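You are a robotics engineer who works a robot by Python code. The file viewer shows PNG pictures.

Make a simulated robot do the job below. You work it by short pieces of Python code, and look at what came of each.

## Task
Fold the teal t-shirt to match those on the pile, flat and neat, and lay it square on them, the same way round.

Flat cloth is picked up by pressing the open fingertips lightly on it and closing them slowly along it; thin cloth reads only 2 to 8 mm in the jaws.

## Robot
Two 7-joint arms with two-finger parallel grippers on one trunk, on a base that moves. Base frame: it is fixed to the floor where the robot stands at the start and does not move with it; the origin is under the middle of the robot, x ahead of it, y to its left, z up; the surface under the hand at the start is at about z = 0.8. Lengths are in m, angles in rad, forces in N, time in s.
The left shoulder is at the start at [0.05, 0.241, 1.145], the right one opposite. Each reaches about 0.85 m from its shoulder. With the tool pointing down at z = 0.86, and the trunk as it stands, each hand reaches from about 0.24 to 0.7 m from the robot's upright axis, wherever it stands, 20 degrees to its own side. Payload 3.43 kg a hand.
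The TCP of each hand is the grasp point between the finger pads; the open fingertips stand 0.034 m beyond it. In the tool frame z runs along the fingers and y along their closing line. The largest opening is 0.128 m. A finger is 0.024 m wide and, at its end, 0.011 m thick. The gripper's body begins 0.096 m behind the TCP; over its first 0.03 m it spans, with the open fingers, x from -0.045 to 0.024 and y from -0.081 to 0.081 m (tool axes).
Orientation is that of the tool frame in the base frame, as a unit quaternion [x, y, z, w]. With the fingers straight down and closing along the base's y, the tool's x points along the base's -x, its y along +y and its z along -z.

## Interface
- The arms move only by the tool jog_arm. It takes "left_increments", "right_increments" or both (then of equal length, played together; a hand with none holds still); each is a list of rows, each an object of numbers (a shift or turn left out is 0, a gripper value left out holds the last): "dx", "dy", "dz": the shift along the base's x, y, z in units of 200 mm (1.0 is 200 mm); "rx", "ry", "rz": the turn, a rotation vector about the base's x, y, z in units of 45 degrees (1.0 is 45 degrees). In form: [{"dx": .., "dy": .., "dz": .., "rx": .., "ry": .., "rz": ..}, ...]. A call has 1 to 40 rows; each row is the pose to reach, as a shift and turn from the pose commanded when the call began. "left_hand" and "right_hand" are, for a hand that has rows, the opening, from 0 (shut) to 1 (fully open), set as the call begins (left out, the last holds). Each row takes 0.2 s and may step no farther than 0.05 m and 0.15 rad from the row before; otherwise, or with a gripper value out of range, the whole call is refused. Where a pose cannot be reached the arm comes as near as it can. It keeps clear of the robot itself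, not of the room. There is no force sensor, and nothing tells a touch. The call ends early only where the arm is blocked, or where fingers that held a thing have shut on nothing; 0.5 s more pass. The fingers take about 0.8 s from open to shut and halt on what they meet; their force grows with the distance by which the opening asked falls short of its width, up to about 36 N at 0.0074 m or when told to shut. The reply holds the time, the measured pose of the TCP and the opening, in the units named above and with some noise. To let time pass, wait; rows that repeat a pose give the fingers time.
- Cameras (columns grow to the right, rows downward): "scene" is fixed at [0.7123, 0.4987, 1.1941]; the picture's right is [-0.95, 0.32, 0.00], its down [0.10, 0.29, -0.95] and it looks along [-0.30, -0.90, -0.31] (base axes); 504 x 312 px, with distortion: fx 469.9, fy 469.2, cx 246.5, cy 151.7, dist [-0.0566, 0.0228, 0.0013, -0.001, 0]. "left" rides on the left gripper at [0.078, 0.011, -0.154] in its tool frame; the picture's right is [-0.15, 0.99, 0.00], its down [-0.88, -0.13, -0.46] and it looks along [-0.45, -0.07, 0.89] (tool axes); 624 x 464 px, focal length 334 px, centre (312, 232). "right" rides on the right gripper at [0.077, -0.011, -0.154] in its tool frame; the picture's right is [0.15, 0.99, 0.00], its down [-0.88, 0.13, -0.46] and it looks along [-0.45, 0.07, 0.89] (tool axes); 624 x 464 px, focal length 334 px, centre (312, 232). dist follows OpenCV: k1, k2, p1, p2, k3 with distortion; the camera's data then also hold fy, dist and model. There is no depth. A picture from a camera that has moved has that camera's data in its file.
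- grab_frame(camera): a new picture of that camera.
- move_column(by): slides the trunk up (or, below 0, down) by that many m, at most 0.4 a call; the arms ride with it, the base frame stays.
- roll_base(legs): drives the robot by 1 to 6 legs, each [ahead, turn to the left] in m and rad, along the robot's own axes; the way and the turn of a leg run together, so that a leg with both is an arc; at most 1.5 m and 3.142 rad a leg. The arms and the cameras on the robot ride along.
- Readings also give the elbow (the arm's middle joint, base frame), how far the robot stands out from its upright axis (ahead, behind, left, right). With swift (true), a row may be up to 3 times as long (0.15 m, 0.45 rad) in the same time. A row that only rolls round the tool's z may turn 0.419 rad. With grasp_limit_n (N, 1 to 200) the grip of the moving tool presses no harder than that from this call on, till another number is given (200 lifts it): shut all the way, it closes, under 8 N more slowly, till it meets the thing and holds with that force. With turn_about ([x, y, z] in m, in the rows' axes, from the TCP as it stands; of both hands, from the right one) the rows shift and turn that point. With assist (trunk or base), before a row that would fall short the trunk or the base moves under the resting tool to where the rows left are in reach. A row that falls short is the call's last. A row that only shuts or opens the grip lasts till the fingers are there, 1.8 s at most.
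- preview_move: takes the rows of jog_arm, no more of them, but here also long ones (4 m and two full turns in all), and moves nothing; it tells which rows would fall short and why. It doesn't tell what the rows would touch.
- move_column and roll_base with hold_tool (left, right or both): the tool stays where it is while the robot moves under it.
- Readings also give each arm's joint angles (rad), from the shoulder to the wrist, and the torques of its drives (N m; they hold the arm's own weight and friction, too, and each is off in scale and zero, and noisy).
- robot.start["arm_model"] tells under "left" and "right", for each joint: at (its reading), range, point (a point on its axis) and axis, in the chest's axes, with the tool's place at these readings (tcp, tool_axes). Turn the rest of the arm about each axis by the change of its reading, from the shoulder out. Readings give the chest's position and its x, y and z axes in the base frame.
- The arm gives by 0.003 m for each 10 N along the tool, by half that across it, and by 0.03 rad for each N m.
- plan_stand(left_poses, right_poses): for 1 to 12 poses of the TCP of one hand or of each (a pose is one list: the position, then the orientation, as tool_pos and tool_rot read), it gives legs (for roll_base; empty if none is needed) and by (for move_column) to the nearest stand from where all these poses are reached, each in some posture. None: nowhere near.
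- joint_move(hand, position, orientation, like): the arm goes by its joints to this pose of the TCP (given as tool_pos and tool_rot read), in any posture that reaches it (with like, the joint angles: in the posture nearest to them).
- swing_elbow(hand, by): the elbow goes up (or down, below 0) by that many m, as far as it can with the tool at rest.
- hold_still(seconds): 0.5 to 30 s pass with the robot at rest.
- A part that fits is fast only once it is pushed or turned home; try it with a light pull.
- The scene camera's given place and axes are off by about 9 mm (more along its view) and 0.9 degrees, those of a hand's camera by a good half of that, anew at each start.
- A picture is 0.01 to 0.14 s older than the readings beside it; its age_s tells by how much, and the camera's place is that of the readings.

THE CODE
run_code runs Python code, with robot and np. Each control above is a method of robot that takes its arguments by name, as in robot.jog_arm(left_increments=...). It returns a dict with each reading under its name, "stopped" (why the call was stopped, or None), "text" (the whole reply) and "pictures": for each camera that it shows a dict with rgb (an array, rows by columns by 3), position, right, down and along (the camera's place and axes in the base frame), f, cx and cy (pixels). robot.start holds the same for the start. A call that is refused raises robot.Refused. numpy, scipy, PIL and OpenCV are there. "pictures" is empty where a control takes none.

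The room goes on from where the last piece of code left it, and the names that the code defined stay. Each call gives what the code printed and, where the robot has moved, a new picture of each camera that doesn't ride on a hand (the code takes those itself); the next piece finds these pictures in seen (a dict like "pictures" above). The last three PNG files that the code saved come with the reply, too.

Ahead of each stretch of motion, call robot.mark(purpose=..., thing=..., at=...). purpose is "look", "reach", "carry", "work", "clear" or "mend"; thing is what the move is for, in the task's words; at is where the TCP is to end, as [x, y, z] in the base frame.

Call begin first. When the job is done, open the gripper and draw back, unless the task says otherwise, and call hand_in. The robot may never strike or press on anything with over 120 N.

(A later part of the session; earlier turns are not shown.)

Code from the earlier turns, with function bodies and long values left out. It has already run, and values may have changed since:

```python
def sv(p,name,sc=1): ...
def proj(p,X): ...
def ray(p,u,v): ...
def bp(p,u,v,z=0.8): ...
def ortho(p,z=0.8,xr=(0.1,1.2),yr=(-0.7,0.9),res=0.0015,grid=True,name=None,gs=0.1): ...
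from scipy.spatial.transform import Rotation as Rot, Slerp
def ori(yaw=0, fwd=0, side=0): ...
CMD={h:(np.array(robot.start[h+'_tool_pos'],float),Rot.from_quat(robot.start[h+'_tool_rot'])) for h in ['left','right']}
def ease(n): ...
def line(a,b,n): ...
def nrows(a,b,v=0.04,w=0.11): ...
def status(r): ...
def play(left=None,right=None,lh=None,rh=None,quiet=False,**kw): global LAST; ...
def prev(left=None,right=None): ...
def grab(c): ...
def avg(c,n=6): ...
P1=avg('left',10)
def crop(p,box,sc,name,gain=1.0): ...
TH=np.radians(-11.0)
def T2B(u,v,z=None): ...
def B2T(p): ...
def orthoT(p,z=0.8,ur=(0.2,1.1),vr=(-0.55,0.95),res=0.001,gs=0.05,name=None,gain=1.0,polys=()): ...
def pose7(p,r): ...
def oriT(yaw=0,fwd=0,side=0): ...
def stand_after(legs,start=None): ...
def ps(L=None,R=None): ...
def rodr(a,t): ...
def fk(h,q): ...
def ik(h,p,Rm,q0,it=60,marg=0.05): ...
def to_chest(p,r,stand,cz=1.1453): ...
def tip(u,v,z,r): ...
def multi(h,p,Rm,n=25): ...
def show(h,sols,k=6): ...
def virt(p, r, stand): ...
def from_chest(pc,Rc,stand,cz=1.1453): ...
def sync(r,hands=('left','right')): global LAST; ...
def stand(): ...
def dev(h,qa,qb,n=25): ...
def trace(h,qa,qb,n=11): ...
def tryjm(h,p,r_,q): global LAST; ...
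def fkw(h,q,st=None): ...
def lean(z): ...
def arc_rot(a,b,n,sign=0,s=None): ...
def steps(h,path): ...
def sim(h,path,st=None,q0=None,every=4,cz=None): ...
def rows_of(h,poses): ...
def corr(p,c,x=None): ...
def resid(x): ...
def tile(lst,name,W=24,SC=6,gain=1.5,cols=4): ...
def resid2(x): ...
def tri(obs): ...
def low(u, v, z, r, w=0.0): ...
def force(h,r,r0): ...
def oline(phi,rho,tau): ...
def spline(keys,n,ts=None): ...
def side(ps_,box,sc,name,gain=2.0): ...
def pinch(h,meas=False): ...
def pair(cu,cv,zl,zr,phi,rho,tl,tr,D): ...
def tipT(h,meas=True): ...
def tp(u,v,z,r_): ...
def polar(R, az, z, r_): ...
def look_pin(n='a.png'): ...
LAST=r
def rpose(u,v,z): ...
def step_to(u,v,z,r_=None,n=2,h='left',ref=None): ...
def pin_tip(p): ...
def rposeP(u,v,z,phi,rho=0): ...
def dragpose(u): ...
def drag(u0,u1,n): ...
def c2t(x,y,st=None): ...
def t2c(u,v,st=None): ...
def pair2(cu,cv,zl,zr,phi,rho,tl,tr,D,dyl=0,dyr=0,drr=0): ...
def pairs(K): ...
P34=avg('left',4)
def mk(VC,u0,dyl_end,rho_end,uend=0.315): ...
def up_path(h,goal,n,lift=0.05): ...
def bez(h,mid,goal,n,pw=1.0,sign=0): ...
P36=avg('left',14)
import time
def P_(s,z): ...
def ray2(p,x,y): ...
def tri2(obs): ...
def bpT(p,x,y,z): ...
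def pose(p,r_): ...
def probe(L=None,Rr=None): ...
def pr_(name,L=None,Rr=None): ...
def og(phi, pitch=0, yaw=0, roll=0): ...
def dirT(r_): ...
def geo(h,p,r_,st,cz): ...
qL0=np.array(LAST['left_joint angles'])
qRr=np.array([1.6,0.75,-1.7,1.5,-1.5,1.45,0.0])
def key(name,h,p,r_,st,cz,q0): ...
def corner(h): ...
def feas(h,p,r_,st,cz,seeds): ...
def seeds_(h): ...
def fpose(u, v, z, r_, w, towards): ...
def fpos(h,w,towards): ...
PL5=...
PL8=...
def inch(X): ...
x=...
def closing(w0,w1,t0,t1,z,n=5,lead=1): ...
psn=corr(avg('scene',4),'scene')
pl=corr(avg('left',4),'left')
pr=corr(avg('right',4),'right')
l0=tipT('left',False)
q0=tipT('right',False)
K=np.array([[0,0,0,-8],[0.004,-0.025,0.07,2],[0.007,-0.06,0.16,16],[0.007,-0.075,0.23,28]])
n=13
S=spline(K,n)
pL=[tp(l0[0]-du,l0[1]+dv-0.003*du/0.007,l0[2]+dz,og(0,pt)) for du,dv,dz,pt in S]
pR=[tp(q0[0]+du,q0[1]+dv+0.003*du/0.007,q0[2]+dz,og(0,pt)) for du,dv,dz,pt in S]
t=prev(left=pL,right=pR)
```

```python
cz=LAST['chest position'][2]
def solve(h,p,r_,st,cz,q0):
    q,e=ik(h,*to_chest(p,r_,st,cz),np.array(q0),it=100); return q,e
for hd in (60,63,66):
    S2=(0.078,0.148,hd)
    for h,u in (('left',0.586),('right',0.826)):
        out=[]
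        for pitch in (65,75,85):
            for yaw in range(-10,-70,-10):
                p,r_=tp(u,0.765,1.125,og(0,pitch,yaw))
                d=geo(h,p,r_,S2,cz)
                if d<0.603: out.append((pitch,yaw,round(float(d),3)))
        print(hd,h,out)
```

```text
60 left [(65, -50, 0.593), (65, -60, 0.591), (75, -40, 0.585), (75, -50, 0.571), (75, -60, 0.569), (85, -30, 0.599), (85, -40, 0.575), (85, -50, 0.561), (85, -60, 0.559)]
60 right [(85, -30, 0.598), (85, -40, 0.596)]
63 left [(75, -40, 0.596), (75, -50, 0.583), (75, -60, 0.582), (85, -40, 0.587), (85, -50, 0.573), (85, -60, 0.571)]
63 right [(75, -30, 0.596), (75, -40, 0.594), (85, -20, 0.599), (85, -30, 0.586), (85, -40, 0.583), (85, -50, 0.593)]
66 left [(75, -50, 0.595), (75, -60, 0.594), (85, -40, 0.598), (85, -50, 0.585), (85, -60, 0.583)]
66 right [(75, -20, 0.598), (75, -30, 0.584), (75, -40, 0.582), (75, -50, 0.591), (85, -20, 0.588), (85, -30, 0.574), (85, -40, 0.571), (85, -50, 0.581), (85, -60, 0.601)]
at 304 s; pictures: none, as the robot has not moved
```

```python
S0=stand(); S2=(0.078,0.148,64.0)
def to0(pose_,Sa=S2,Sb=None):
    Sb=S0 if Sb is None else Sb
    pc,Rc=to_chest(pose_[0],pose_[1],Sa,cz); return from_chest(pc,Rot.from_matrix(Rc),Sb,cz)
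rideL=tp(0.46,0.55,1.15,og(0,55,-35)); rideR=tp(0.70,0.55,1.15,og(0,55,-15))
gL=to0(rideL); gR=to0(rideR)
def tipof(ps_): return B2T(ps_[0]+0.034*ps_[1].apply([0,0,1]))
print(tipof(gL),tipof(gR),dirT(gL[1]),dirT(gR[1]))
l0=tipT('left',False); q0=tipT('right',False)
def liftpath(n=26):
    cg=(tipof(gL)+tipof(gR))/2; c0=(l0+q0)/2; a0=np.degrees(np.arctan2(q0[1]-l0[1],q0[0]-l0[0])); D0=np.linalg.norm(q0-l0); a1=S0[2]-S2[2]
    # u, v, z, pair yaw, spacing, pitch, yawL, yawR
    K=np.array([[*c0,a0,D0,-8,0,0],[c0[0]+0.005,c0[1]-0.015,0.94,-0.5,0.236,0,0,0],[c0[0]+0.03,c0[1]-0.03,1.05,-2,0.24,14,-6,-2],[c0[0]+0.11,c0[1]-0.05,1.135,-14,0.24,35,-20,-8],[*cg,a1,0.24,55,-35,-15]])
    S=spline(K,n,[0,0.2,0.42,0.68,1]); pL=[];pR=[]
    for u,v,z,a,D,pt,yl,yr in S:
        c,s=np.cos(np.radians(a)),np.sin(np.radians(a)); aa=a-a0*max(0,1-(z-c0[2])/0.08)
        pL.append(tp(u-c*D/2,v-s*D/2,z,og(0,pt,yl+aa))); pR.append(tp(u+c*D/2,v+s*D/2,z,og(0,pt,yr+aa)))
    return pL,pR
pL,pR=liftpath()
print(prev(left=pL,right=pR),steps('left',pL),steps('right',pR))
qL=sim('left',pL,every=5); qR=sim('right',pR,every=5)
print('-- to touchdown')
tdL=tp(0.586,0.765,1.135,og(0,78,-50)); tdR=tp(0.826,0.765,1.135,og(0,78,-35))
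qL=sim('left',line(rideL,tdL,12),st=S2,q0=qL,every=3); qR=sim('right',line(rideR,tdR,12),st=S2,q0=qR,every=3)
print('-- lay 1')
m1L=tp(0.586,0.62,1.0,og(0,62,-47)); m1R=tp(0.826,0.62,1.0,og(0,68,-38))
qL=sim('left',line(tdL,m1L,9),st=S2,q0=qL,every=4); qR=sim('right',line(tdR,m1R,9),st=S2,q0=qR,every=4)
for S3 in ((0.066,0.13,54),(0.056,0.12,44)):
    print('-- turned',S3)
    qL=sim('left',[m1L],st=S3,q0=qL); qR=sim('right',[m1R],st=S3,q0=qR)
eL=tp(0.59,0.495,0.865,og(0,50,-36)); eR=tp(0.822,0.495,0.865,og(0,55,-30))
qL=sim('left',line(m1L,eL,9),st=S3,q0=qL,every=4); qR=sim('right',line(m1R,eR,9),st=S3,q0=qR,every=4)
```

```text
[0.60909295 0.09543656 1.15      ] [ 0.80289425 -0.04612988  1.15      ] [ 0.78  0.26 -0.57] [ 0.64  0.51 -0.57]
every row is in reach (np.float64(0.025), 0.119) (np.float64(0.025), 0.098)
l 0 [ 1.99  0.33 -2.    2.08 -1.28  1.03  1.1 ] e 0.000 elb [0.33 0.33 0.11] wr [ 0.33  0.05 -0.01]
l 5 [ 2.13  0.24 -1.88  2.03 -1.12  1.2   1.13] e 0.000 elb [0.31 0.3  0.16] wr [0.31 0.01 0.06]
l 10 [ 2.33  0.04 -1.72  1.76 -0.96  1.55  0.98] e 0.000 elb [0.28 0.23 0.21] wr [ 0.29 -0.06  0.16]
l 15 [ 2.45 -0.14 -1.67  1.5  -1.16  1.75  0.51] e 0.000 elb [0.25 0.18 0.23] wr [ 0.27 -0.12  0.22]
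l 20 [ 2.43 -0.18 -1.72  1.5  -1.5   1.53  0.2 ] e 0.000 elb [0.25 0.17 0.23] wr [ 0.27 -0.13  0.19]
l 25 [ 2.35 -0.2  -1.78  1.45 -1.74  1.25  0.02] e 0.000 elb [0.27 0.16 0.21] wr [ 0.31 -0.13  0.16]
r 0 [ 1.61  0.26 -1.66  1.27 -1.52  1.63  1.49] e 0.000 elb [ 0.35 -0.3   0.01] wr [ 0.53 -0.06 -0.01]
r 5 [ 1.7   0.39 -1.58  1.39 -1.46  1.65  1.49] e 0.000 elb [ 0.34 -0.34  0.04] wr [ 0.52 -0.1   0.06]
r 10 [ 1.82  0.58 -1.42  1.45 -1.36  1.65  1.46] e 0.000 elb [ 0.31 -0.4   0.07] wr [ 0.5  -0.18  0.16]
r 15 [ 1.87  0.83 -1.31  1.5  -1.38  1.5   1.56] e 0.000 elb [ 0.26 -0.46  0.07] wr [ 0.47 -0.29  0.22]
r 20 [ 1.82  1.09 -1.28  1.62 -1.53  1.26  1.71] e 0.000 elb [ 0.21 -0.51  0.04] wr [ 0.43 -0.38  0.19]
r 25 [ 1.77  1.23 -1.3   1.66 -1.7   1.09  1.84] e 0.000 elb [ 0.17 -0.53  0.03] wr [ 0.42 -0.43  0.16]
-- to touchdown
l 0 [ 2.33 -0.19 -1.8   1.44 -1.77  1.21  0.02] e 0.000 elb [0.27 0.16 0.2 ] wr [ 0.32 -0.13  0.16]
l 3 [ 2.25 -0.18 -1.9   1.37 -1.93  1.05 -0.  ] e 0.000 elb [0.29 0.17 0.18] wr [ 0.37 -0.12  0.13]
l 6 [ 2.12 -0.18 -2.    1.19 -2.13  0.82 -0.02] e 0.000 elb [0.31 0.17 0.15] wr [ 0.44 -0.1   0.1 ]
l 9 [ 1.97 -0.23 -2.07  0.92 -2.28  0.59 -0.05] e 0.000 elb [0.33 0.15 0.11] wr [ 0.51 -0.08  0.06]
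l 11 [ 1.88 -0.27 -2.09  0.73 -2.31  0.45 -0.09] e 0.000 elb [0.33 0.14 0.08] wr [ 0.54 -0.08  0.05]
r 0 [ 1.76  1.21 -1.31  1.64 -1.74  1.06  1.87] e 0.000 elb [ 0.17 -0.52  0.03] wr [ 0.43 -0.42  0.16]
r 3 [ 1.71  1.09 -1.34  1.51 -1.92  0.91  1.98] e 0.000 elb [ 0.21 -0.51  0.03] wr [ 0.47 -0.41  0.13]
r 6 [ 1.65  0.91 -1.38  1.28 -2.16  0.74  2.14] e 0.000 elb [ 0.26 -0.47  0.02] wr [ 0.53 -0.39  0.1 ]
r 9 [ 1.6   0.69 -1.38  0.94 -2.37  0.57  2.27] e 0.000 elb [ 0.3  -0.42  0.01] wr [ 0.59 -0.37  0.06]
r 11 [ 1.59  0.55 -1.37  0.71 -2.44  0.47  2.3 ] e 0.000 elb [ 0.32 -0.39  0.01] wr [ 0.62 -0.36  0.05]
-- lay 1
l 0 [ 1.89 -0.27 -2.09  0.78 -2.32  0.49 -0.07] e 0.000 elb [0.33 0.14 0.08] wr [ 0.53 -0.08  0.04]
l 4 [ 1.9  -0.32 -2.08  0.97 -2.27  0.69 -0.  ] e 0.000 elb [0.33 0.13 0.08] wr [ 0.47 -0.13  0.01]
l 8 [ 1.73 -0.35 -1.86  1.02 -2.37  0.93 -0.11] e 0.000 elb [0.33 0.12 0.04] wr [ 0.42 -0.16 -0.02]
r 0 [ 1.57  0.6  -1.37  0.8  -2.48  0.5   2.35] e 0.000 elb [ 0.32 -0.4   0.  ] wr [ 0.61 -0.36  0.04]
r 4 [ 1.44  0.87 -1.36  1.19 -2.58  0.63  2.53] e 0.000 elb [ 0.26 -0.46 -0.02] wr [ 0.56 -0.39 -0.  ]
r 8 [ 1.34  1.04 -1.37  1.41 -2.62  0.66  2.62] e 0.000 elb [ 0.22 -0.5  -0.04] wr [ 0.51 -0.41 -0.04]
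-- turned (0.066, 0.13, 54)
l 0 [ 1.75 -0.13 -1.89  1.16 -2.4   0.99 -0.03] e 0.000 elb [0.35 0.18 0.05] wr [ 0.47 -0.09 -0.02]
r 0 [ 1.42  0.64 -1.41  1.04 -2.5   0.56  2.45] e 0.000 elb [ 0.31 -0.41 -0.04] wr [ 0.59 -0.32 -0.04]
-- turned (0.056, 0.12, 44)
l 0 [ 1.78  0.1  -1.93  1.33 -2.43  1.07  0.05] e 0.000 elb [0.35 0.25 0.06] wr [ 0.49 -0.   -0.02]
r 0 [ 1.48  0.15 -1.44  0.41 -2.03  0.36  1.91] e 0.000 elb [ 0.36 -0.27 -0.03] wr [ 0.65 -0.21 -0.04]
l 0 [ 1.77  0.07 -1.93  1.32 -2.42  1.09  0.07] e 0.000 elb [0.36 0.25 0.05] wr [ 0.49 -0.01 -0.02]
l 4 [ 1.66 -0.11 -1.93  1.2  -2.36  1.22  0.15] e 0.000 elb [0.36 0.19 0.02] wr [ 0.46 -0.08 -0.07]
l 8 [ 1.54 -0.3  -1.94  1.01 -2.31  1.29  0.17] e 0.000 elb [ 0.34  0.13 -0.01] wr [ 0.44 -0.14 -0.1 ]
r 0 [ 1.46  0.21 -1.45  0.5  -2.06  0.38  1.95] e 0.000 elb [ 0.36 -0.28 -0.03] wr [ 0.65 -0.22 -0.05]
r 4 [ 1.38  0.45 -1.47  0.79 -1.98  0.42  1.88] e 0.000 elb [ 0.33 -0.36 -0.05] wr [ 0.62 -0.28 -0.09]
r 8 [ 1.3   0.58 -1.46  0.89 -1.78  0.44  1.64] e 0.000 elb [ 0.31 -0.39 -0.07] wr [ 0.6  -0.32 -0.12]
at 304 s; pictures: scene
```

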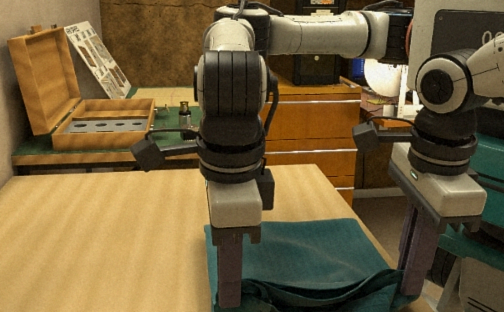

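```python
k=12
r=play(left=pL[:k],right=pR[:k],lh=0,rh=0,grasp_limit_n=12)
print(tipT('left'),tipT('right'))
psn=corr(avg('scene',4),'scene'); pl=corr(avg('left',4),'left'); pr=corr(avg('right',4),'right')
sv(psn,'s.png',2); sv(pl,'l.png',1.3); sv(pr,'r.png',1.3)
```

```text
t 306.7 stopped None
left [0.3808 0.053  1.0958] err [-0.     -0.0006  0.0001] rot err 0.005 w 0.0076 q [2.358, -0.01, -1.695, 1.679, -0.962, 1.63, 0.922]
right [ 0.6143 -0.0033  1.0953] err [-0.0005 -0.0002 -0.0004] rot err 0.006 w 0.0062 q [1.833, 0.623, -1.382, 1.452, -1.36, 1.649, 1.463]
[0.36519871 0.13418947 1.06318994] [0.60457203 0.12333265 1.0626264 ]
at 307 s; pictures: scene, s.png, l.png, r.png
```

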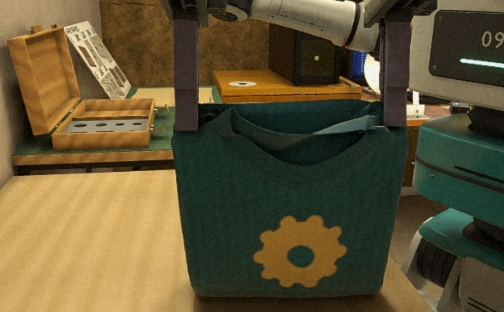

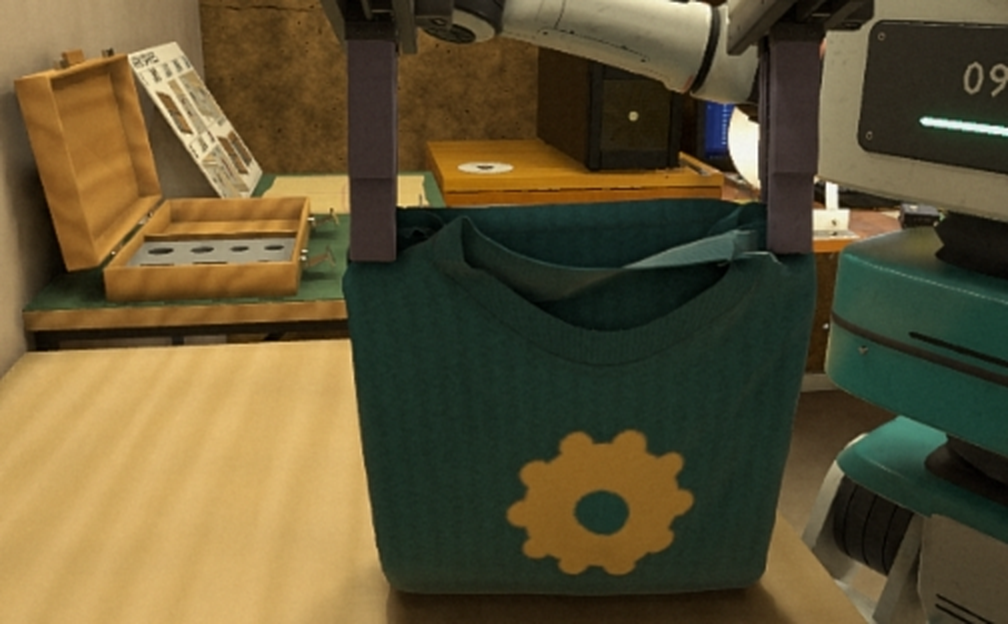

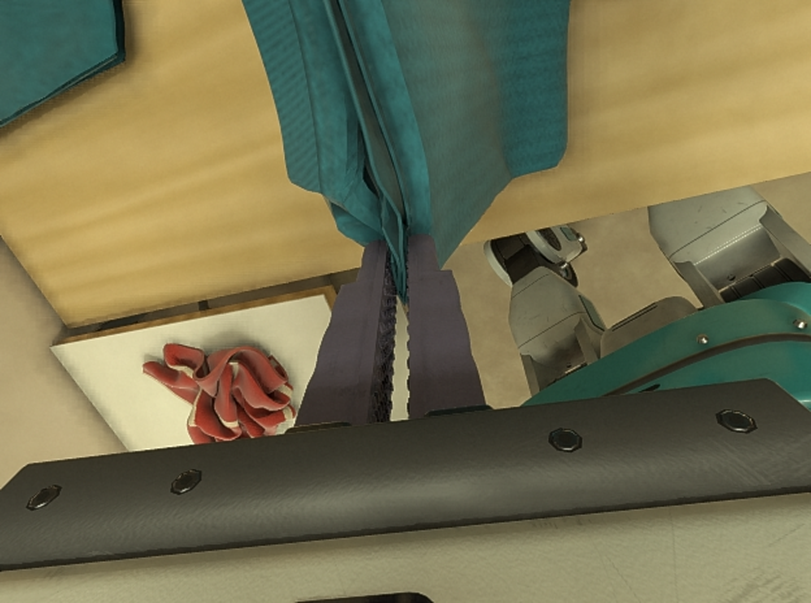

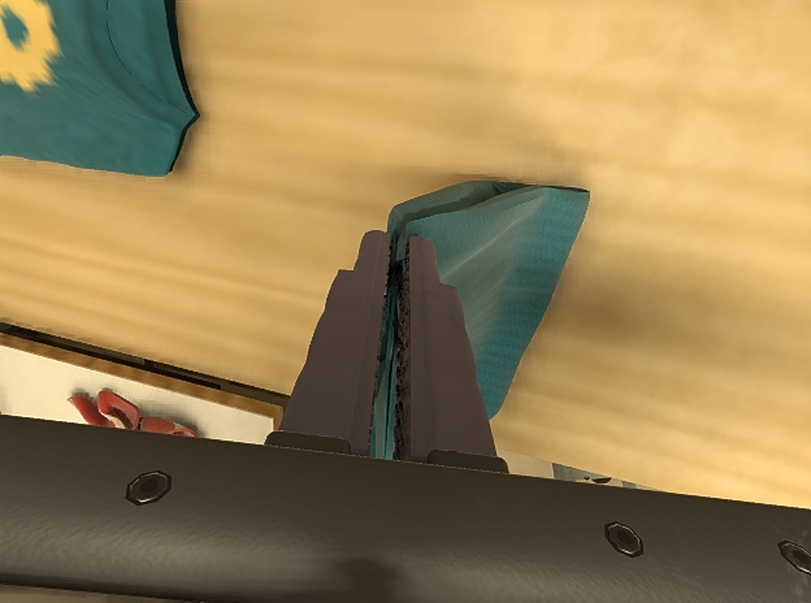

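```python
crop(pr,(250,120,380,250),6,'a.png',1.8)
r=play(left=pL[k:],right=pR[k:])
print(tipT('left'),tipT('right'))
psn=corr(avg('scene',4),'scene'); pl=corr(avg('left',6),'left'); pr=corr(avg('right',6),'right'); PL11=pl; PR11=pr; PS11=psn
sv(psn,'s.png',2); sv(pl,'l.png',1.3); sv(pr,'r.png',1.3)
cs=np.array(robot.start['pictures']['scene']['position'])
for q in (pl,pr):
    d=cs-np.array(q['position']); z=d@np.array(q['along']); print(round(z,2),1.3*(q['cx']+q['f']*(d@np.array(q['right']))/z),1.3*(q['cy']+q['f']*(d@np.array(q['down']))/z))
```

```text
t 310.3 stopped None
left [ 0.5891 -0.0263  1.1691] err [ 0.0006  0.     -0.0004] rot err 0.005 w 0.0073 q [2.347, -0.199, -1.784, 1.442, -1.735, 1.25, 0.017]
right [ 0.7546 -0.2115  1.1695] err [-0.0001 -0.     -0.    ] rot err 0.004 w 0.0062 q [1.744, 1.232, -1.265, 1.663, -1.714, 1.1, 1.847]
[0.60955808 0.09568884 1.14951859] [ 0.80283571 -0.04612003  1.15009325]
0.54 360.3409102512788 619.1126517521832
0.64 210.09194500791273 597.4994239047629
at 311 s; pictures: scene, s.png, l.png, r.png
```

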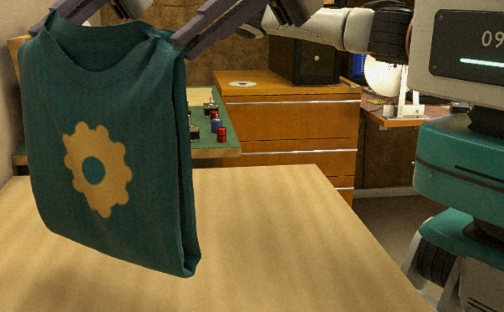

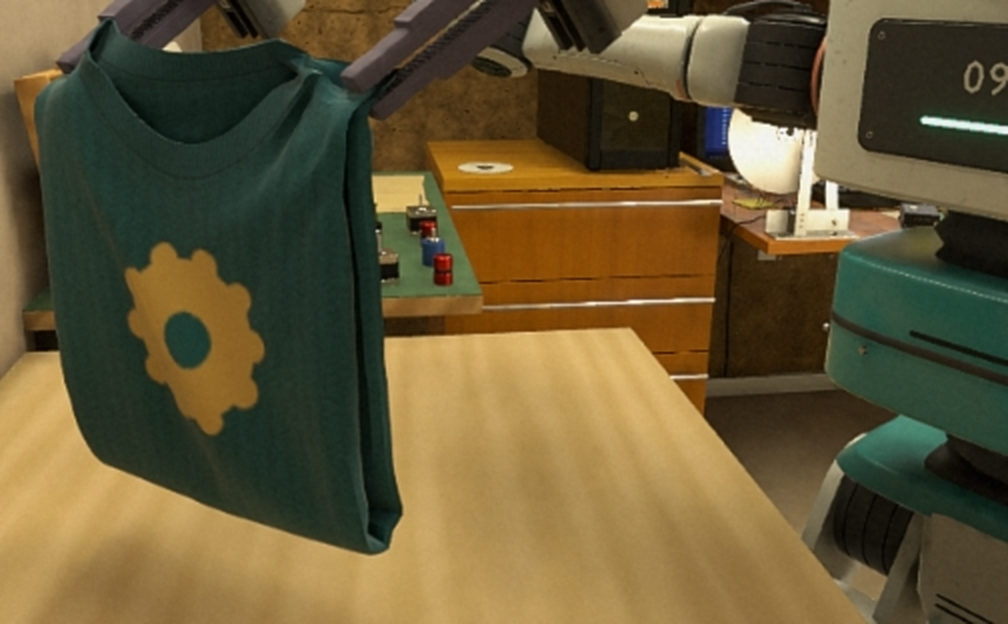

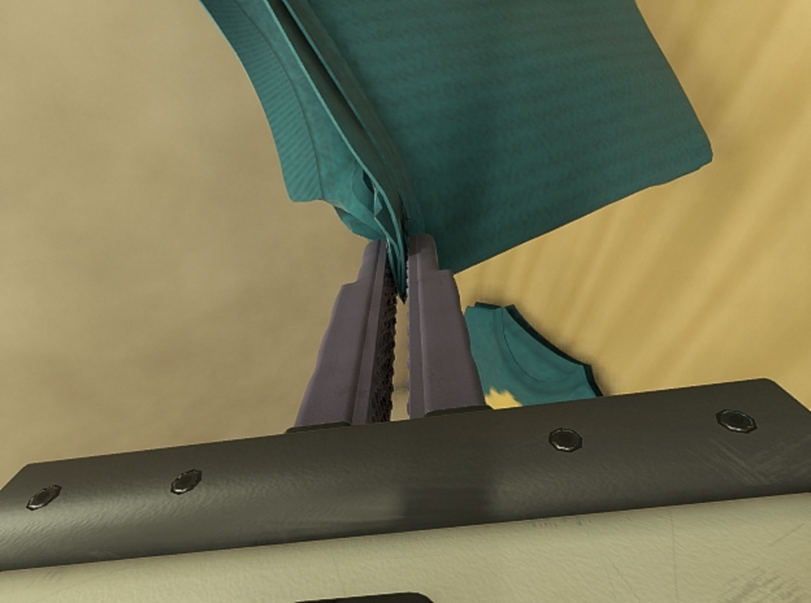

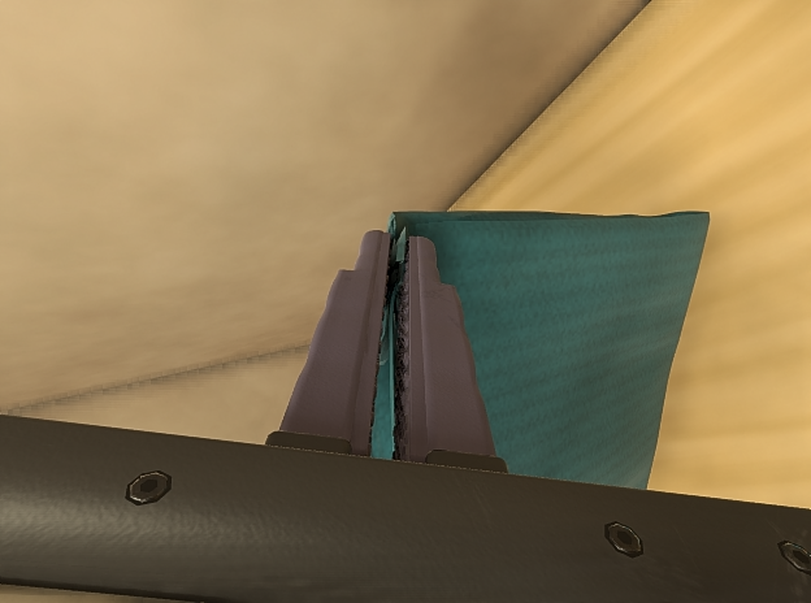

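```python
for nm,obs in [('near',[(psn,392/2,535/2),(pl,712/1.3,157/1.3)]),('far',[(psn,100/2,460/2),(pr,709/1.3,212/1.3)])]:
    o=tri(obs); print(nm,o if not isinstance(o,tuple) else (B2T(o[0]),o[1]))
from scipy.optimize import fsolve
turn=float(np.radians(64.0-stand()[2]))
def endp(x):
    legs=[[x[0],turn],[x[1],0.0]]; X,Y,H=LAST['robot x, y, heading']; c=LAST['chest position']; X,Y=c[0],c[1]; H=np.radians(stand()[2])+TH
    for a,t in legs:
        if abs(t)<1e-6: X+=a*np.cos(H); Y+=a*np.sin(H)
        else: X+=a/t*(np.sin(H+t)-np.sin(H)); Y-=a/t*(np.cos(H+t)-np.cos(H)); H+=t
    return B2T(np.array([X,Y,0]))[:2]
x=fsolve(lambda x:endp(x)-np.array([0.078,0.148]),[-0.16,0.28]); print(x,turn)
```

```text
Traceback (most recent call last):
  File "code153", line 3, in <module>
    o=tri(obs); print(nm,o if not isinstance(o,tuple) else (B2T(o[0]),o[1]))
  File "code26", line 21, in tri
    for p,uv in obs:
        ^^^^
ValueError: too many values to unpack (expected 2)
at 311 s; pictures: none, as the robot has not moved
```

```python
for nm,obs in [('near',[(psn,(392/2,535/2)),(pl,(712/1.3,157/1.3))]),('far',[(psn,(100/2,460/2)),(pr,(709/1.3,212/1.3))])]:
    o=tri(obs); print(nm,B2T(o) if not isinstance(o,tuple) else (B2T(o[0]),o[1]))
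from scipy.optimize import fsolve
turn=float(np.radians(64.0-stand()[2]))
def endp(x):
    legs=[[x[0],turn],[x[1],0.0]]; c=LAST['chest position']; X,Y=c[0],c[1]; H=np.radians(stand()[2])+TH
    for a,t in legs:
        if abs(t)<1e-6: X+=a*np.cos(H); Y+=a*np.sin(H)
        else: X+=a/t*(np.sin(H+t)-np.sin(H)); Y-=a/t*(np.cos(H+t)-np.cos(H)); H+=t
    return B2T(np.array([X,Y,0]))[:2]
x=fsolve(lambda x:endp(x)-np.array([0.078,0.148]),[-0.16,0.28]); print(x,turn)
```

```text
near (array([0.56709876, 0.21667149, 0.87201924]), [array([0.1, 0. ]), array([-0.1, -0. ])])
far (array([0.81068408, 0.10055026, 0.8547048 ]), [array([4.6, 0.3]), array([-5.1, -4.5])])
[-0.17553038  0.30681684] 0.6308856461021273
at 311 s; pictures: none, as the robot has not moved
```

```python
r=robot.roll_base(legs=[[-0.178,turn],[0.305,0.0]]); sync(r); print(r['stopped'],stand(),tipT('left'),tipT('right'),r['left_width'],r['right_width'])
print(r['text'])
psn=corr(avg('scene',3),'scene'); pl=corr(avg('left',6),'left'); pr=corr(avg('right',6),'right'); PL12=pl; PR12=pr
sv(pl,'l.png',1.5); sv(pr,'r.png',1.5)
for q in (pl,pr):
    d=cs-np.array(q['position']); z=d@np.array(q['along']); print(round(z,2),1.5*(q['cx']+q['f']*(d@np.array(q['right']))/z),1.5*(q['cy']+q['f']*(d@np.array(q['down']))/z))
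```

```text
stopped in leg 2: the robot was blocked; the commanded pose is now the measured one [ 0.06547306  0.12122    63.97081413] [0.44822468 0.52337881 1.14920766] [0.68671205 0.52307158 1.14899133] 0.0073 0.0059
time: 321.4
left_tool_pos: [0.5199, 0.4089, 1.1688]
left_tool_rot: [0.817, -0.347, 0.179, -0.424]
left_width: 0.0073
left_joint angles: [2.225, -0.18, -1.663, 1.44, -1.866, 1.37, -0.016]
left_joint torques: [10.21, 4.51, 4.78, -4.46, -0.63, 0.13, 0.06]
left_elbow: [0.13, 0.438, 1.323]
right_tool_pos: [0.7617, 0.3574, 1.1685]
right_tool_rot: [0.864, -0.201, 0.103, -0.45]
right_width: 0.0059
right_joint angles: [1.744, 1.23, -1.264, 1.662, -1.71, 1.105, 1.848]
right_joint torques: [10.09, -1.07, 9.37, -1.5, -0.81, -0.94, -0.11]
right_elbow: [0.61, -0.076, 1.168]
trunk travel left (down, up): [-0.313, 0.088]
robot x, y, heading: [0.0891, 0.1116, 0.927]
stands out: [0.64, 0.28, 0.3, 0.59]
chest position: [0.0874, 0.1065, 1.1416]
chest axes: [[0.6022, 0.7983, -0.0002], [-0.7983, 0.6022, 0.0001], [0.0002, 0.0001, 1.0]]
stopped in leg 2: the robot was blocked; the commanded pose is now the measured one
0.29 211.8008684847856 146.68966000587847
0.26 277.165484656903 440.3547886747493
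at 322 s; pictures: scene, l.png, r.png
```

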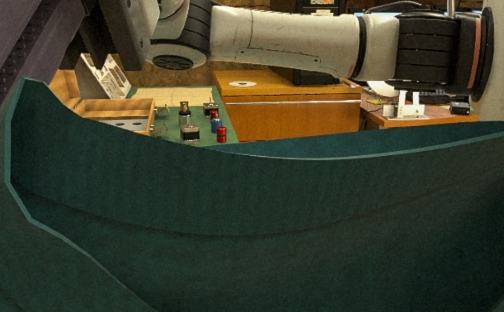

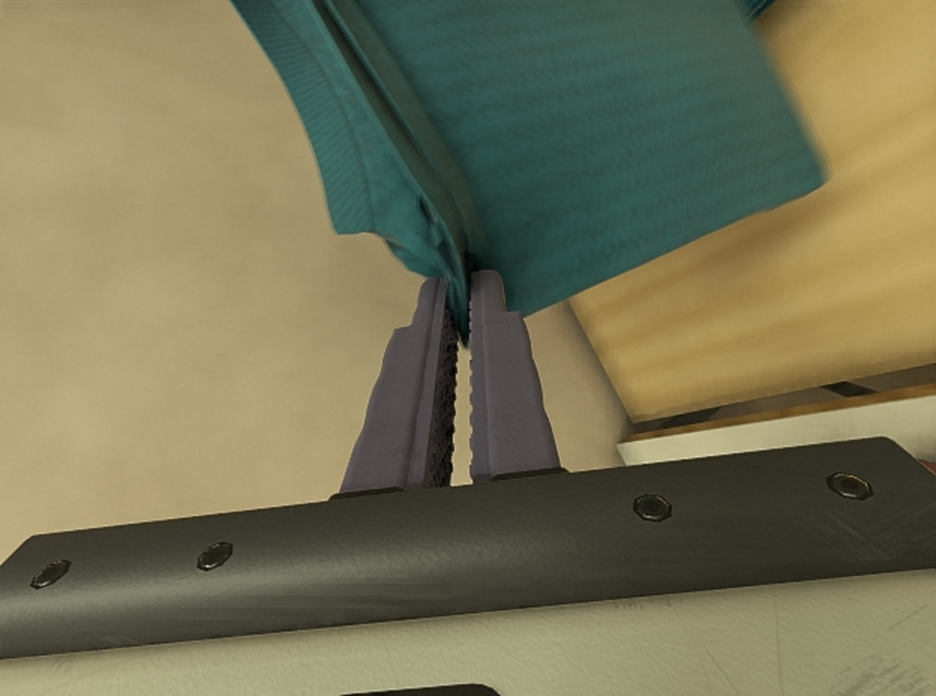

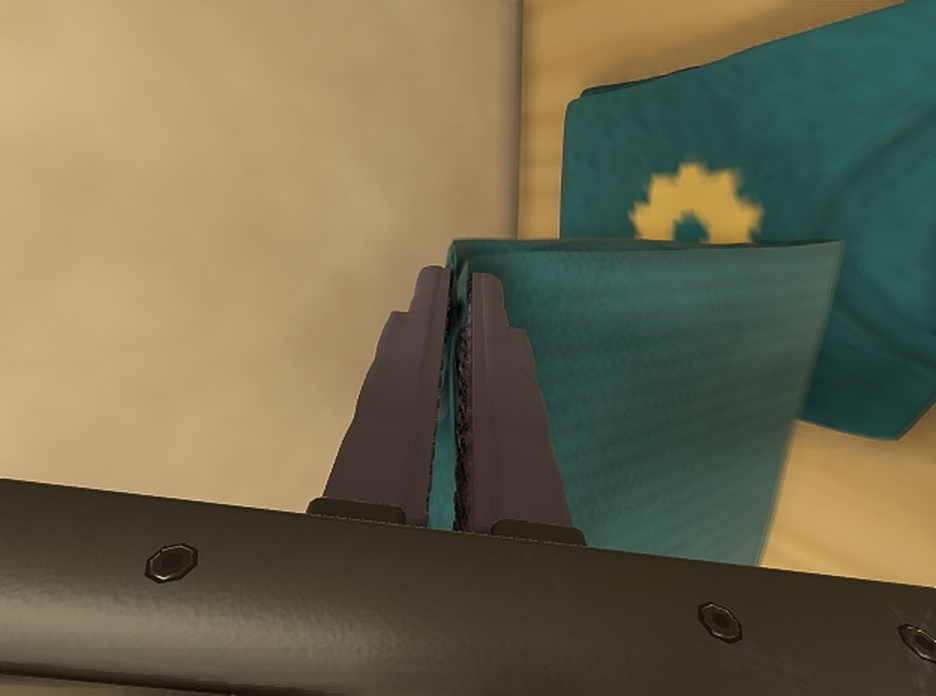

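```python
o=robot.grab_frame(camera='right'); print(o.keys()); print(o['text']); print({k:v for k,v in o['pictures']['right'].items() if k!='rgb'})
```

```text
dict_keys(['stopped', 'text', 'taken', 'pictures'])
taken
{'position': array([0.7797, 0.2165, 1.2663]), 'right': array([-0.1186, -0.5729, -0.811 ]), 'down': array([-0.9878, -0.0151,  0.155 ]), 'along': array([-0.1012,  0.8194, -0.5641]), 'f': 334.5, 'cx': 312.0, 'cy': 232.0, 'age_s': 0.044}
at 323 s; pictures: none, as the robot has not moved
```

```python
fr=[]; t0=time.time()
for i in range(40):
    q=grab('right'); fr.append((time.time()-t0,q['age_s'],q['rgb'].astype(int)))
# bottom edge of the packet along image row 340
def edge(im,row=340):
    a=im[row-2:row+3].mean(0); g=a[:,0]-a[:,2]
    xs=np.arange(440,624); idx=np.argmax(g[440:]>15); i=440+idx
    return i-1+(15-g[i-1])/(g[i]-g[i-1])
print([(round(t,2),a,round(edge(im),1)) for t,a,im in fr])
```

```text
[(0.28, 0.044, np.float64(501.0)), (0.49, 0.044, np.float64(501.0)), (0.69, 0.044, np.float64(501.0)), (0.89, 0.044, np.float64(501.1)), (1.09, 0.044, np.float64(501.0)), (1.28, 0.044, np.float64(501.1)), (1.51, 0.044, np.float64(501.0)), (1.72, 0.044, np.float64(501.1)), (1.93, 0.044, np.float64(501.1)), (2.12, 0.044, np.float64(501.0)), (2.36, 0.044, np.float64(501.0)), (2.56, 0.044, np.float64(501.0)), (2.77, 0.044, np.float64(501.0)), (2.97, 0.044, np.float64(501.1)), (3.18, 0.044, np.float64(501.0)), (3.41, 0.044, np.float64(501.1)), (3.62, 0.044, np.float64(501.0)), (3.82, 0.044, np.float64(501.0)), (4.02, 0.044, np.float64(501.0)), (4.22, 0.044, np.float64(501.0)), (4.43, 0.044, np.float64(501.0)), (4.63, 0.044, np.float64(501.0)), (4.83, 0.044, np.float64(501.1)), (5.06, 0.044, np.float64(501.0)), (5.31, 0.044, np.float64(501.0)), (5.51, 0.044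, np.float64(501.0)), (5.71, 0.044, np.float64(501.0)), (5.92, 0.044, np.float64(501.0)), (6.12, 0.044, np.float64(501.1)), (6.32, 0.044, np.float64(501.0)), (6.52, 0.044, np.float64(501.1)), (6.73, 0.044, np.float64(501.0)), (6.93, 0.044, np.float64(501.1)), (7.14, 0.044, np.float64(501.0)), (7.35, 0.044, np.float64(501.0)), (7.55, 0.044, np.float64(501.0)), (7.77, 0.044, np.float64(501.0)), (7.97, 0.044, np.float64(501.0)), (8.17, 0.044, np.float64(501.1)), (8.37, 0.044, np.float64(501.0))]
at 323 s; pictures: none, as the robot has not moved
```

```python
pr=corr(avg('right',6),'right'); PR12=pr; pl=corr(avg('left',6),'left'); PL12=pl
P1c=corr(P1,'left'); P34c=corr(P34,'left')
print('far fold corner',tri2([(PR12,570/1.5,101/1.5),(P1c,688/1.6,473/1.6)]))
print('near shoulder corner',tri2([(PR12,900/1.5,438/1.5),(PL8,141/1.5,269/1.5),(P1c,422/1.6,291/1.6),(PL5,66/1.5,82/1.5)]))
print('near collar tip',tri2([(PL8,162/1.5,152/1.5),(P1c,390/1.6,338/1.6),(P36,667/1.5,51/1.5)]))
orthoT(PR12,z=0.838,ur=(0.5,0.9),vr=(0.38,0.86),res=0.0005,gs=0.05,name='a.png',gain=1.4)
sv(pl,'l.png',1.5)
```

```text
far fold corner (array([0.8324, 0.7771, 0.8327]), [0.0013, 0.0013])
near shoulder corner (array([0.5689, 0.4551, 0.8335]), [0.003, 0.0021, 0.0011, 0.0009])
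near collar tip (array([0.6311, 0.4218, 0.8225]), [0.0023, 0.0017, 0.003])
at 323 s; pictures: a.png, l.png
```

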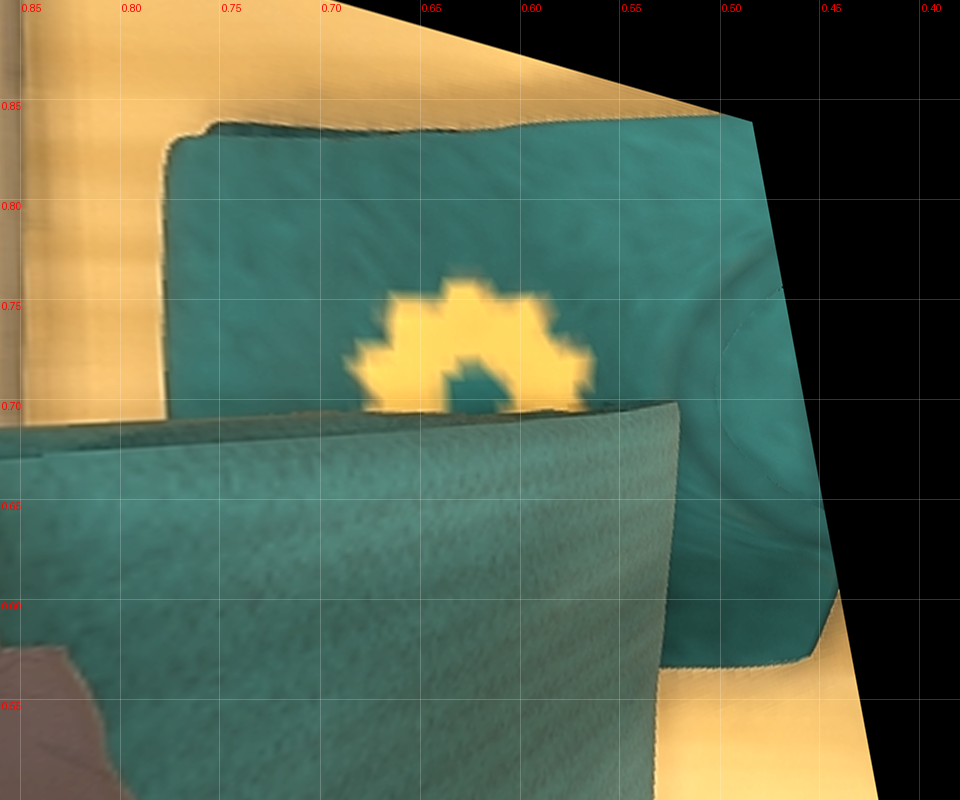

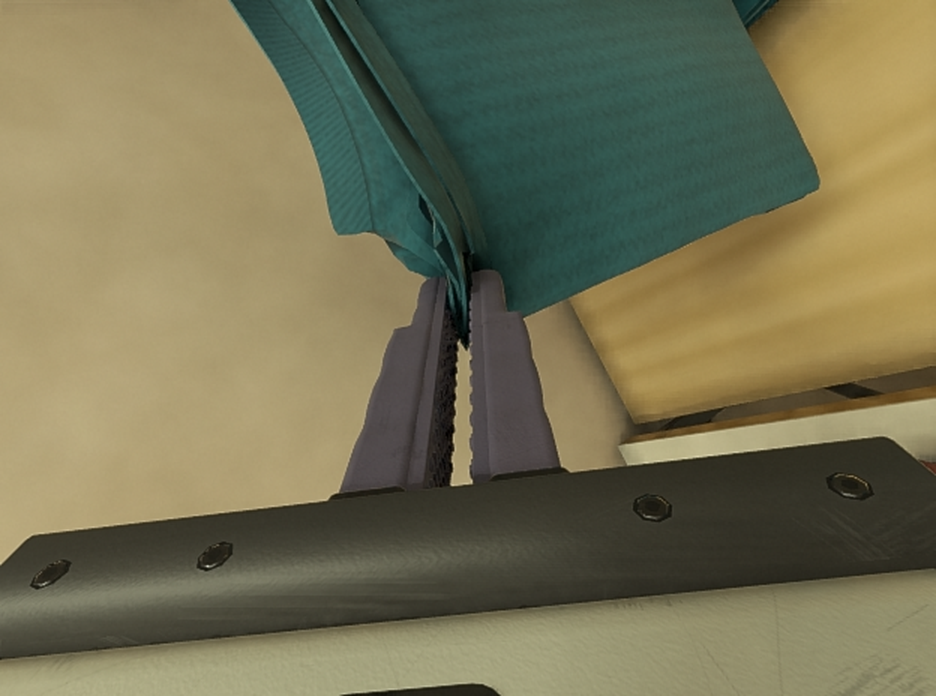

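```python
def handtraj(rows,p0,T,dt,tau):
    ts=np.arange(0,T,dt); R_=np.vstack([p0,rows]); tr=np.arange(len(R_))*0.2
    c=np.stack([np.interp(ts,tr,R_[:,k]) for k in (0,1)],1)
    a=c.copy(); b=c.copy()
    for i in range(1,len(ts)):
        a[i]=a[i-1]+(c[i]-a[i-1])*dt/tau; b[i]=b[i-1]+(a[i]-b[i-1])*dt/tau
    return b
def landsim(rowsets,p0s,params,T=3.6,N=14,dt=0.0004):
    # batch: every rowset x every param (mu,c,tau,damp,L)
    B=[(r_,p0,pa) for r_,p0 in zip(rowsets,p0s) for pa in params]; nb=len(B)
    cache={}
    H=np.stack([handtraj(np.array(r_),np.array(p0),T,0.004,pa[2]) for r_,p0,pa in B])
    mu=np.array([b[2][0] for b in B])[:,None]; c=np.array([b[2][1] for b in B])[:,None]; dp=np.array([b[2][3] for b in B])[:,None,None]; L=np.array([b[2][4] for b in B])[:,None]
    ds=L/N; X=np.zeros((nb,N+1,2)); X[:,:,0]=H[:,0,0:1]; X[:,:,1]=H[:,0,1:2]-ds*np.arange(N+1); V=np.zeros_like(X)
    g=9.81; ks=1.5e6; kb=g*c**3/ds**4; m=np.ones(N+1); m[-1]=0.7; tipmax=X[:,-1,0].copy()
    for it in range(int(T/dt)-11):
        k,f=divmod(it,10); h=H[:,k]+(H[:,k+1]-H[:,k])*f/10
        d=X[:,1:]-X[:,:-1]; l=np.linalg.norm(d,axis=2); e=d/l[...,None]
        dv=((V[:,1:]-V[:,:-1])*e).sum(2)
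        Fs=(ks*0.5*(l-ds)+200*dv)[...,None]*e
        F=np.zeros_like(X); F[:,:-1]+=Fs; F[:,1:]-=Fs
        K=(X[:,2:]-2*X[:,1:-1]+X[:,:-2])+0.01*(V[:,2:]-2*V[:,1:-1]+V[:,:-2]); K=K*kb[...,None]
        F[:,2:]-=K; F[:,1:-1]+=2*K; F[:,:-2]-=K
        A=F/m[None,:,None]; A[:,:,1]-=g; A-=dp*V
        V+=A*dt
        zg=0.846-0.036*np.clip((X[:,:,0]-0.775)/0.02,0,1)**2
        pen=zg-(X[:,:,1]+V[:,:,1]*dt); con=pen>0
        jn=np.where(con,np.minimum(pen/dt,np.maximum(-V[:,:,1],0)+0.02),0); V[:,:,1]+=jn
        V[:,:,0]-=np.sign(V[:,:,0])*np.minimum(np.abs(V[:,:,0]),mu*jn)
        V[:,0]=(h-X[:,0])/dt; X+=V*dt; tipmax=np.maximum(tipmax,X[:,-1,0])
    return X.reshape(len(rowsets),len(params),N+1,2),tipmax.reshape(len(rowsets),len(params))
params=[(mu,c,tau,dp,L) for mu in (0.4,0.9) for c in (0.025,0.04) for tau in (0.05,0.11) for dp,L in ((1.0,0.278),)]
vm=0.745
def tail(v,z,n=3): return [(v-0.025*(i+1),z-0.03*(i+1)) for i in range(n)]
sets={
 'static':([(vm,1.14),(vm,1.13),(vm-0.003,1.12),(vm-0.01,1.105)]+tail(vm-0.01,1.105),(vm,1.145)),
 'n2':([(vm-0.05,1.145),(vm,1.145),(vm,1.10),(vm-0.005,1.06)]+tail(vm-0.005,1.06,2),(vm-0.1,1.145)),
 'n3':([(vm-0.1,1.145),(vm-0.05,1.145),(vm,1.145),(vm,1.10),(vm-0.005,1.06)]+tail(vm-0.005,1.06,2),(vm-0.15,1.145)),
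 'n3b':([(vm-0.098,1.15),(vm-0.048,1.15),(vm,1.138),(vm,1.089),(vm-0.005,1.05)]+tail(vm-0.005,1.05,2),(vm-0.148,1.15)),
 'n2w':([(vm-0.05,1.145),(vm,1.145),(vm,1.125),(vm,1.076),(vm-0.005,1.05)]+tail(vm-0.005,1.05,2),(vm-0.1,1.145)),
 's2':([(vm-0.08,1.145),(vm,1.145),(vm,1.085),(vm-0.005,1.04)]+tail(vm-0.005,1.04,2),(vm-0.16,1.145)),
 's2b':([(vm-0.10,1.145),(vm,1.14),(vm,1.07),(vm-0.005,1.03)]+tail(vm-0.005,1.03,2),(vm-0.2,1.145)),
}
t0=time.time()
X,tm=landsim([s_[0] for s_ in sets.values()],[s_[1] for s_ in sets.values()],params,T=2.6)
for i,k_ in enumerate(sets): print(k_,'tip',np.round(X[i,:,-1,0],3),'max',np.round(tm[i],3))
print(time.time()-t0)
```

```text
static tip [0.732 0.746 0.748 0.744 0.743 0.745 0.747 0.744] max [0.745 0.746 0.749 0.745 0.745 0.745 0.747 0.745]
n2 tip [0.762 0.742 0.747 0.748 0.771 0.748 0.771 0.759] max [0.776 0.761 0.775 0.756 0.772 0.76  0.771 0.759]
n3 tip [0.801 0.799 0.816 0.8   0.802 0.8   0.816 0.801] max [0.82  0.801 0.82  0.801 0.82  0.802 0.82  0.801]
n3b tip [0.808 0.762 0.816 0.746 0.81  0.765 0.816 0.77 ] max [0.818 0.776 0.818 0.769 0.818 0.776 0.818 0.771]
n2w tip [0.8   0.799 0.816 0.801 0.802 0.8   0.816 0.802] max [0.826 0.802 0.825 0.802 0.826 0.802 0.825 0.802]
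s2 tip [0.823 0.746 0.747 0.741 0.769 0.74  0.768 0.734] max [0.843 0.749 0.774 0.742 0.775 0.74  0.774 0.734]
s2b tip [0.807 0.748 0.741 0.729 0.774 0.737 0.756 0.719] max [0.812 0.751 0.766 0.73  0.778 0.737 0.757 0.719]
0.909735918045044
at 323 s; pictures: none, as the robot has not moved
```

```python
params=[(mu,c,tau,dp,L) for mu in (0.5,) for c in (0.025,0.045) for tau in (0.04,0.12) for dp,L in ((0.6,0.27),(2.5,0.27),(0.6,0.29),(2.5,0.29))]
vm=0.738; z0=1.15
def mk(fw,dn,back):
    rows=[]; v=vm-sum(fw)
    p0=(v,z0); z=z0
    for a in fw: v+=a; rows.append((v,z))
    for a,b in zip(dn,back): z-=a; v-=b; rows.append((v,z))
    return rows,p0
sets={'n3':mk([.049]*3,[.048,.045,.03,.02],[0,0,.02,.025]),
      'n3slow':mk([.049,.049,.036,.013],[.045,.045,.03,.02],[0,0,.02,.025]),
      'n3w':mk([.049]*3,[.025,.048,.04,.03],[0,0,.01,.025]),
      'n3bk':mk([.049]*3,[.04,.045,.03,.02],[0.02,0.01,.01,.02]),
      'n2w':mk([.049]*2,[.02,.049,.04,.03],[0,0,.01,.025]),
      'n2.5':mk([.025,.049,.049],[.035,.049,.04,.02],[0,0,.01,.025]),
      'bk':mk([-.04,-.04,.049,.049,.049],[.048,.045,.03,.02],[0,0,.02,.025]),
      }
X,tm=landsim([s_[0] for s_ in sets.values()],[s_[1] for s_ in sets.values()],params,T=3.0)
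for i,k_ in enumerate(sets): print(k_,'tip',np.round(X[i,:,-1,0],3))
S2=stand(); cz=LAST['chest position'][2]
for v in (0.591,0.64,0.689,0.738):
    for h,u,r_,q0 in (('left',0.58,og(0,78,-52),qL0),('right',0.818,og(0,78,-36),qRr)):
        q,e=solve(h,*tp(u,v,1.15,r_),S2,cz,[1.9,-0.2,-2.0,1.0,-2.3,0.6,0] if h=='left' else [1.6,0.8,-1.4,1.1,-2.3,0.6,2.2]); print(v,h[0],np.round(q,2),round(e,3),round(geo(h,*tp(u,v,1.15,r_),S2,cz),3))
```

```text
n3 tip [0.799 0.763 0.813 0.745 0.782 0.738 0.742 0.712 0.802 0.8   0.818 0.753
 0.779 0.76  0.76  0.724]
n3slow tip [0.743 0.758 0.778 0.776 0.739 0.749 0.767 0.758 0.741 0.757 0.779 0.774
 0.74  0.75  0.767 0.759]
n3w tip [0.786 0.789 0.8   0.763 0.772 0.766 0.793 0.74  0.787 0.789 0.809 0.766
 0.773 0.764 0.791 0.749]
n3bk tip [0.764 0.788 0.788 0.758 0.766 0.759 0.765 0.73  0.786 0.789 0.805 0.755
 0.77  0.756 0.765 0.732]
n2w tip [0.797 0.798 0.804 0.746 0.785 0.77  0.764 0.734 0.801 0.799 0.819 0.76
 0.784 0.761 0.765 0.737]
n2.5 tip [0.799 0.799 0.812 0.745 0.783 0.759 0.749 0.719 0.802 0.799 0.819 0.745
 0.781 0.763 0.751 0.726]
bk tip [0.778 0.798 0.798 0.769 0.792 0.787 0.799 0.73  0.8   0.81  0.818 0.765
 0.795 0.769 0.818 0.731]
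0.591 l [ 2.06 -0.29 -1.97  1.18 -2.44  0.81  0.16] 0.0 0.529
0.591 r [ 1.56  1.09 -1.34  1.45 -2.52  0.67  2.48] 0.0 0.483
0.64 l [ 2.   -0.25 -1.99  1.07 -2.44  0.69  0.08] 0.0 0.545
0.64 r [ 1.57  0.93 -1.36  1.26 -2.53  0.65  2.46] 0.0 0.516
0.689 l [ 1.95 -0.25 -2.01  0.91 -2.38  0.56 -0.03] 0.0 0.566
0.689 r [ 1.59  0.75 -1.36  1.02 -2.51  0.59  2.4 ] 0.0 0.552
0.738 l [ 1.88 -0.28 -2.04  0.67 -2.2   0.41 -0.27] 0.0 0.589
0.738 r [ 1.62  0.52 -1.37  0.66 -2.4   0.48  2.26] 0.0 0.59
at 323 s; pictures: none, as the robot has not moved
```

```python
params=[(0.5,c,tau,dp,L) for c,tau,dp,L in [(0.025,0.04,0.6,0.27),(0.025,0.04,2.5,0.29),(0.025,0.12,2.5,0.27),(0.025,0.12,2.5,0.29),(0.045,0.12,0.6,0.29),(0.045,0.04,0.6,0.27),(0.035,0.08,1.5,0.28),(0.045,0.12,2.5,0.28)]]
rng2=np.random.default_rng(1)
VM=0.73; V0=0.58
def rowsof(x,smax):
    rows=[]; p=np.array([V0,1.155])
    for i in range(len(x)//2):
        q=np.array([min(max(x[2*i],0.565),VM),min(x[2*i+1],1.18)]); d=q-p; n_=np.linalg.norm(d)
        if n_>smax: q=p+d*smax/n_
        rows.append(q); p=q
    rows+=[rows[-1]+(np.array([0.68,1.03])-rows[-1])*s for s in (0.5,1)]
    return np.array(rows)
def optimise(x0,smax,iters=9,pop=48):
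    mu_=np.array(x0,float).ravel(); sg=np.tile([0.02,0.015],len(mu_)//2); best=None
    for it in range(iters):
        P=mu_+sg*rng2.standard_normal((pop,len(mu_))); P[0]=mu_
        if best is not None: P[1]=best[1]
        RS=[rowsof(x,smax) for x in P]; P=np.array([r_[:-2].ravel() for r_ in RS])
        X,tm=landsim(RS,[(V0,1.155)]*pop,params,T=len(RS[0])*0.2+0.7)
        tipv=X[:,:,-1,0]; mono=np.minimum(np.diff(X[:,:,:,0],axis=2),0).sum(2)
        sc=np.minimum(tipv,0.80).min(1)+0.3*np.minimum(tipv,0.80).mean(1)-2*np.maximum(tm-0.86,0).max(1)+mono.min(1)
        o=np.argsort(-sc); mu_=P[o[:8]].mean(0); sg=0.7*sg+0.3*P[o[:8]].std(0)
        best=(sc[o[0]],P[o[0]],RS[o[0]],tipv[o[0]],tm[o[0]])
    return best
t0=time.time()
for smax,x0 in ((0.049,[(0.63,1.155),(0.68,1.155),(0.73,1.155),(0.73,1.125),(0.73,1.08),(0.72,1.05)]),(0.078,[(0.655,1.16),(0.73,1.16),(0.73,1.14),(0.73,1.07),(0.72,1.04)])):
    b=optimise(x0,smax); print(smax,np.round(b[2],3).tolist(),np.round(b[3],3),np.round(b[4],3),time.time()-t0)
```

```text
0.049 [[0.625, 1.163], [0.674, 1.162], [0.723, 1.155], [0.73, 1.144], [0.728, 1.095], [0.699, 1.056], [0.689, 1.043], [0.68, 1.03]] [0.764 0.784 0.751 0.755 0.768 0.761 0.773 0.754] [0.801 0.785 0.754 0.757 0.774 0.799 0.779 0.756] 32.41778826713562
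0.078 [[0.657, 1.165], [0.73, 1.169], [0.73, 1.152], [0.724, 1.091], [0.716, 1.017], [0.698, 1.024], [0.68, 1.03]] [0.785 0.8   0.776 0.788 0.804 0.799 0.802 0.779] [0.861 0.823 0.78  0.799 0.816 0.862 0.82  0.781] 60.52632117271423
at 323 s; pictures: none, as the robot has not moved
```

```python
oL=og(0,78,-52); oR=og(0,78,-36); uL=0.578; uR=0.816
pL=line(CMD['left'],tp(uL,0.58,1.16,oL),10); pR=line(CMD['right'],tp(uR,0.58,1.16,oR),10)
t=prev(left=pL,right=pR); print(t,steps('left',pL),steps('right',pR))
if t.startswith('every row'):
    r=play(left=pL,right=pR)
    fr=[]
    for i in range(14):
        q=grab('right'); fr.append(q); time.sleep(0.07)
    pl=corr(avg('left',5),'left'); pr=corr(avg('right',5),'right'); PL13=pl; PR13=pr
    sv(pl,'l.png',1.5); sv(pr,'r.png',1.5)
```

```text
every row is in reach (np.float64(0.017), 0.062) (np.float64(0.016), 0.067)
t 325.6 stopped None
left [0.649  0.4439 1.1669] err [ 0.0006 -0.0001 -0.0002] rot err 0.006 w 0.0073 q [2.026, -0.269, -1.869, 1.199, -2.454, 0.869, 0.079]
right [0.8861 0.3915 1.1674] err [-0.0013  0.0005  0.0003] rot err 0.006 w 0.0065 q [1.517, 1.119, -1.262, 1.496, -2.503, 0.707, 2.44]
at 326 s; pictures: scene, l.png, r.png
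```

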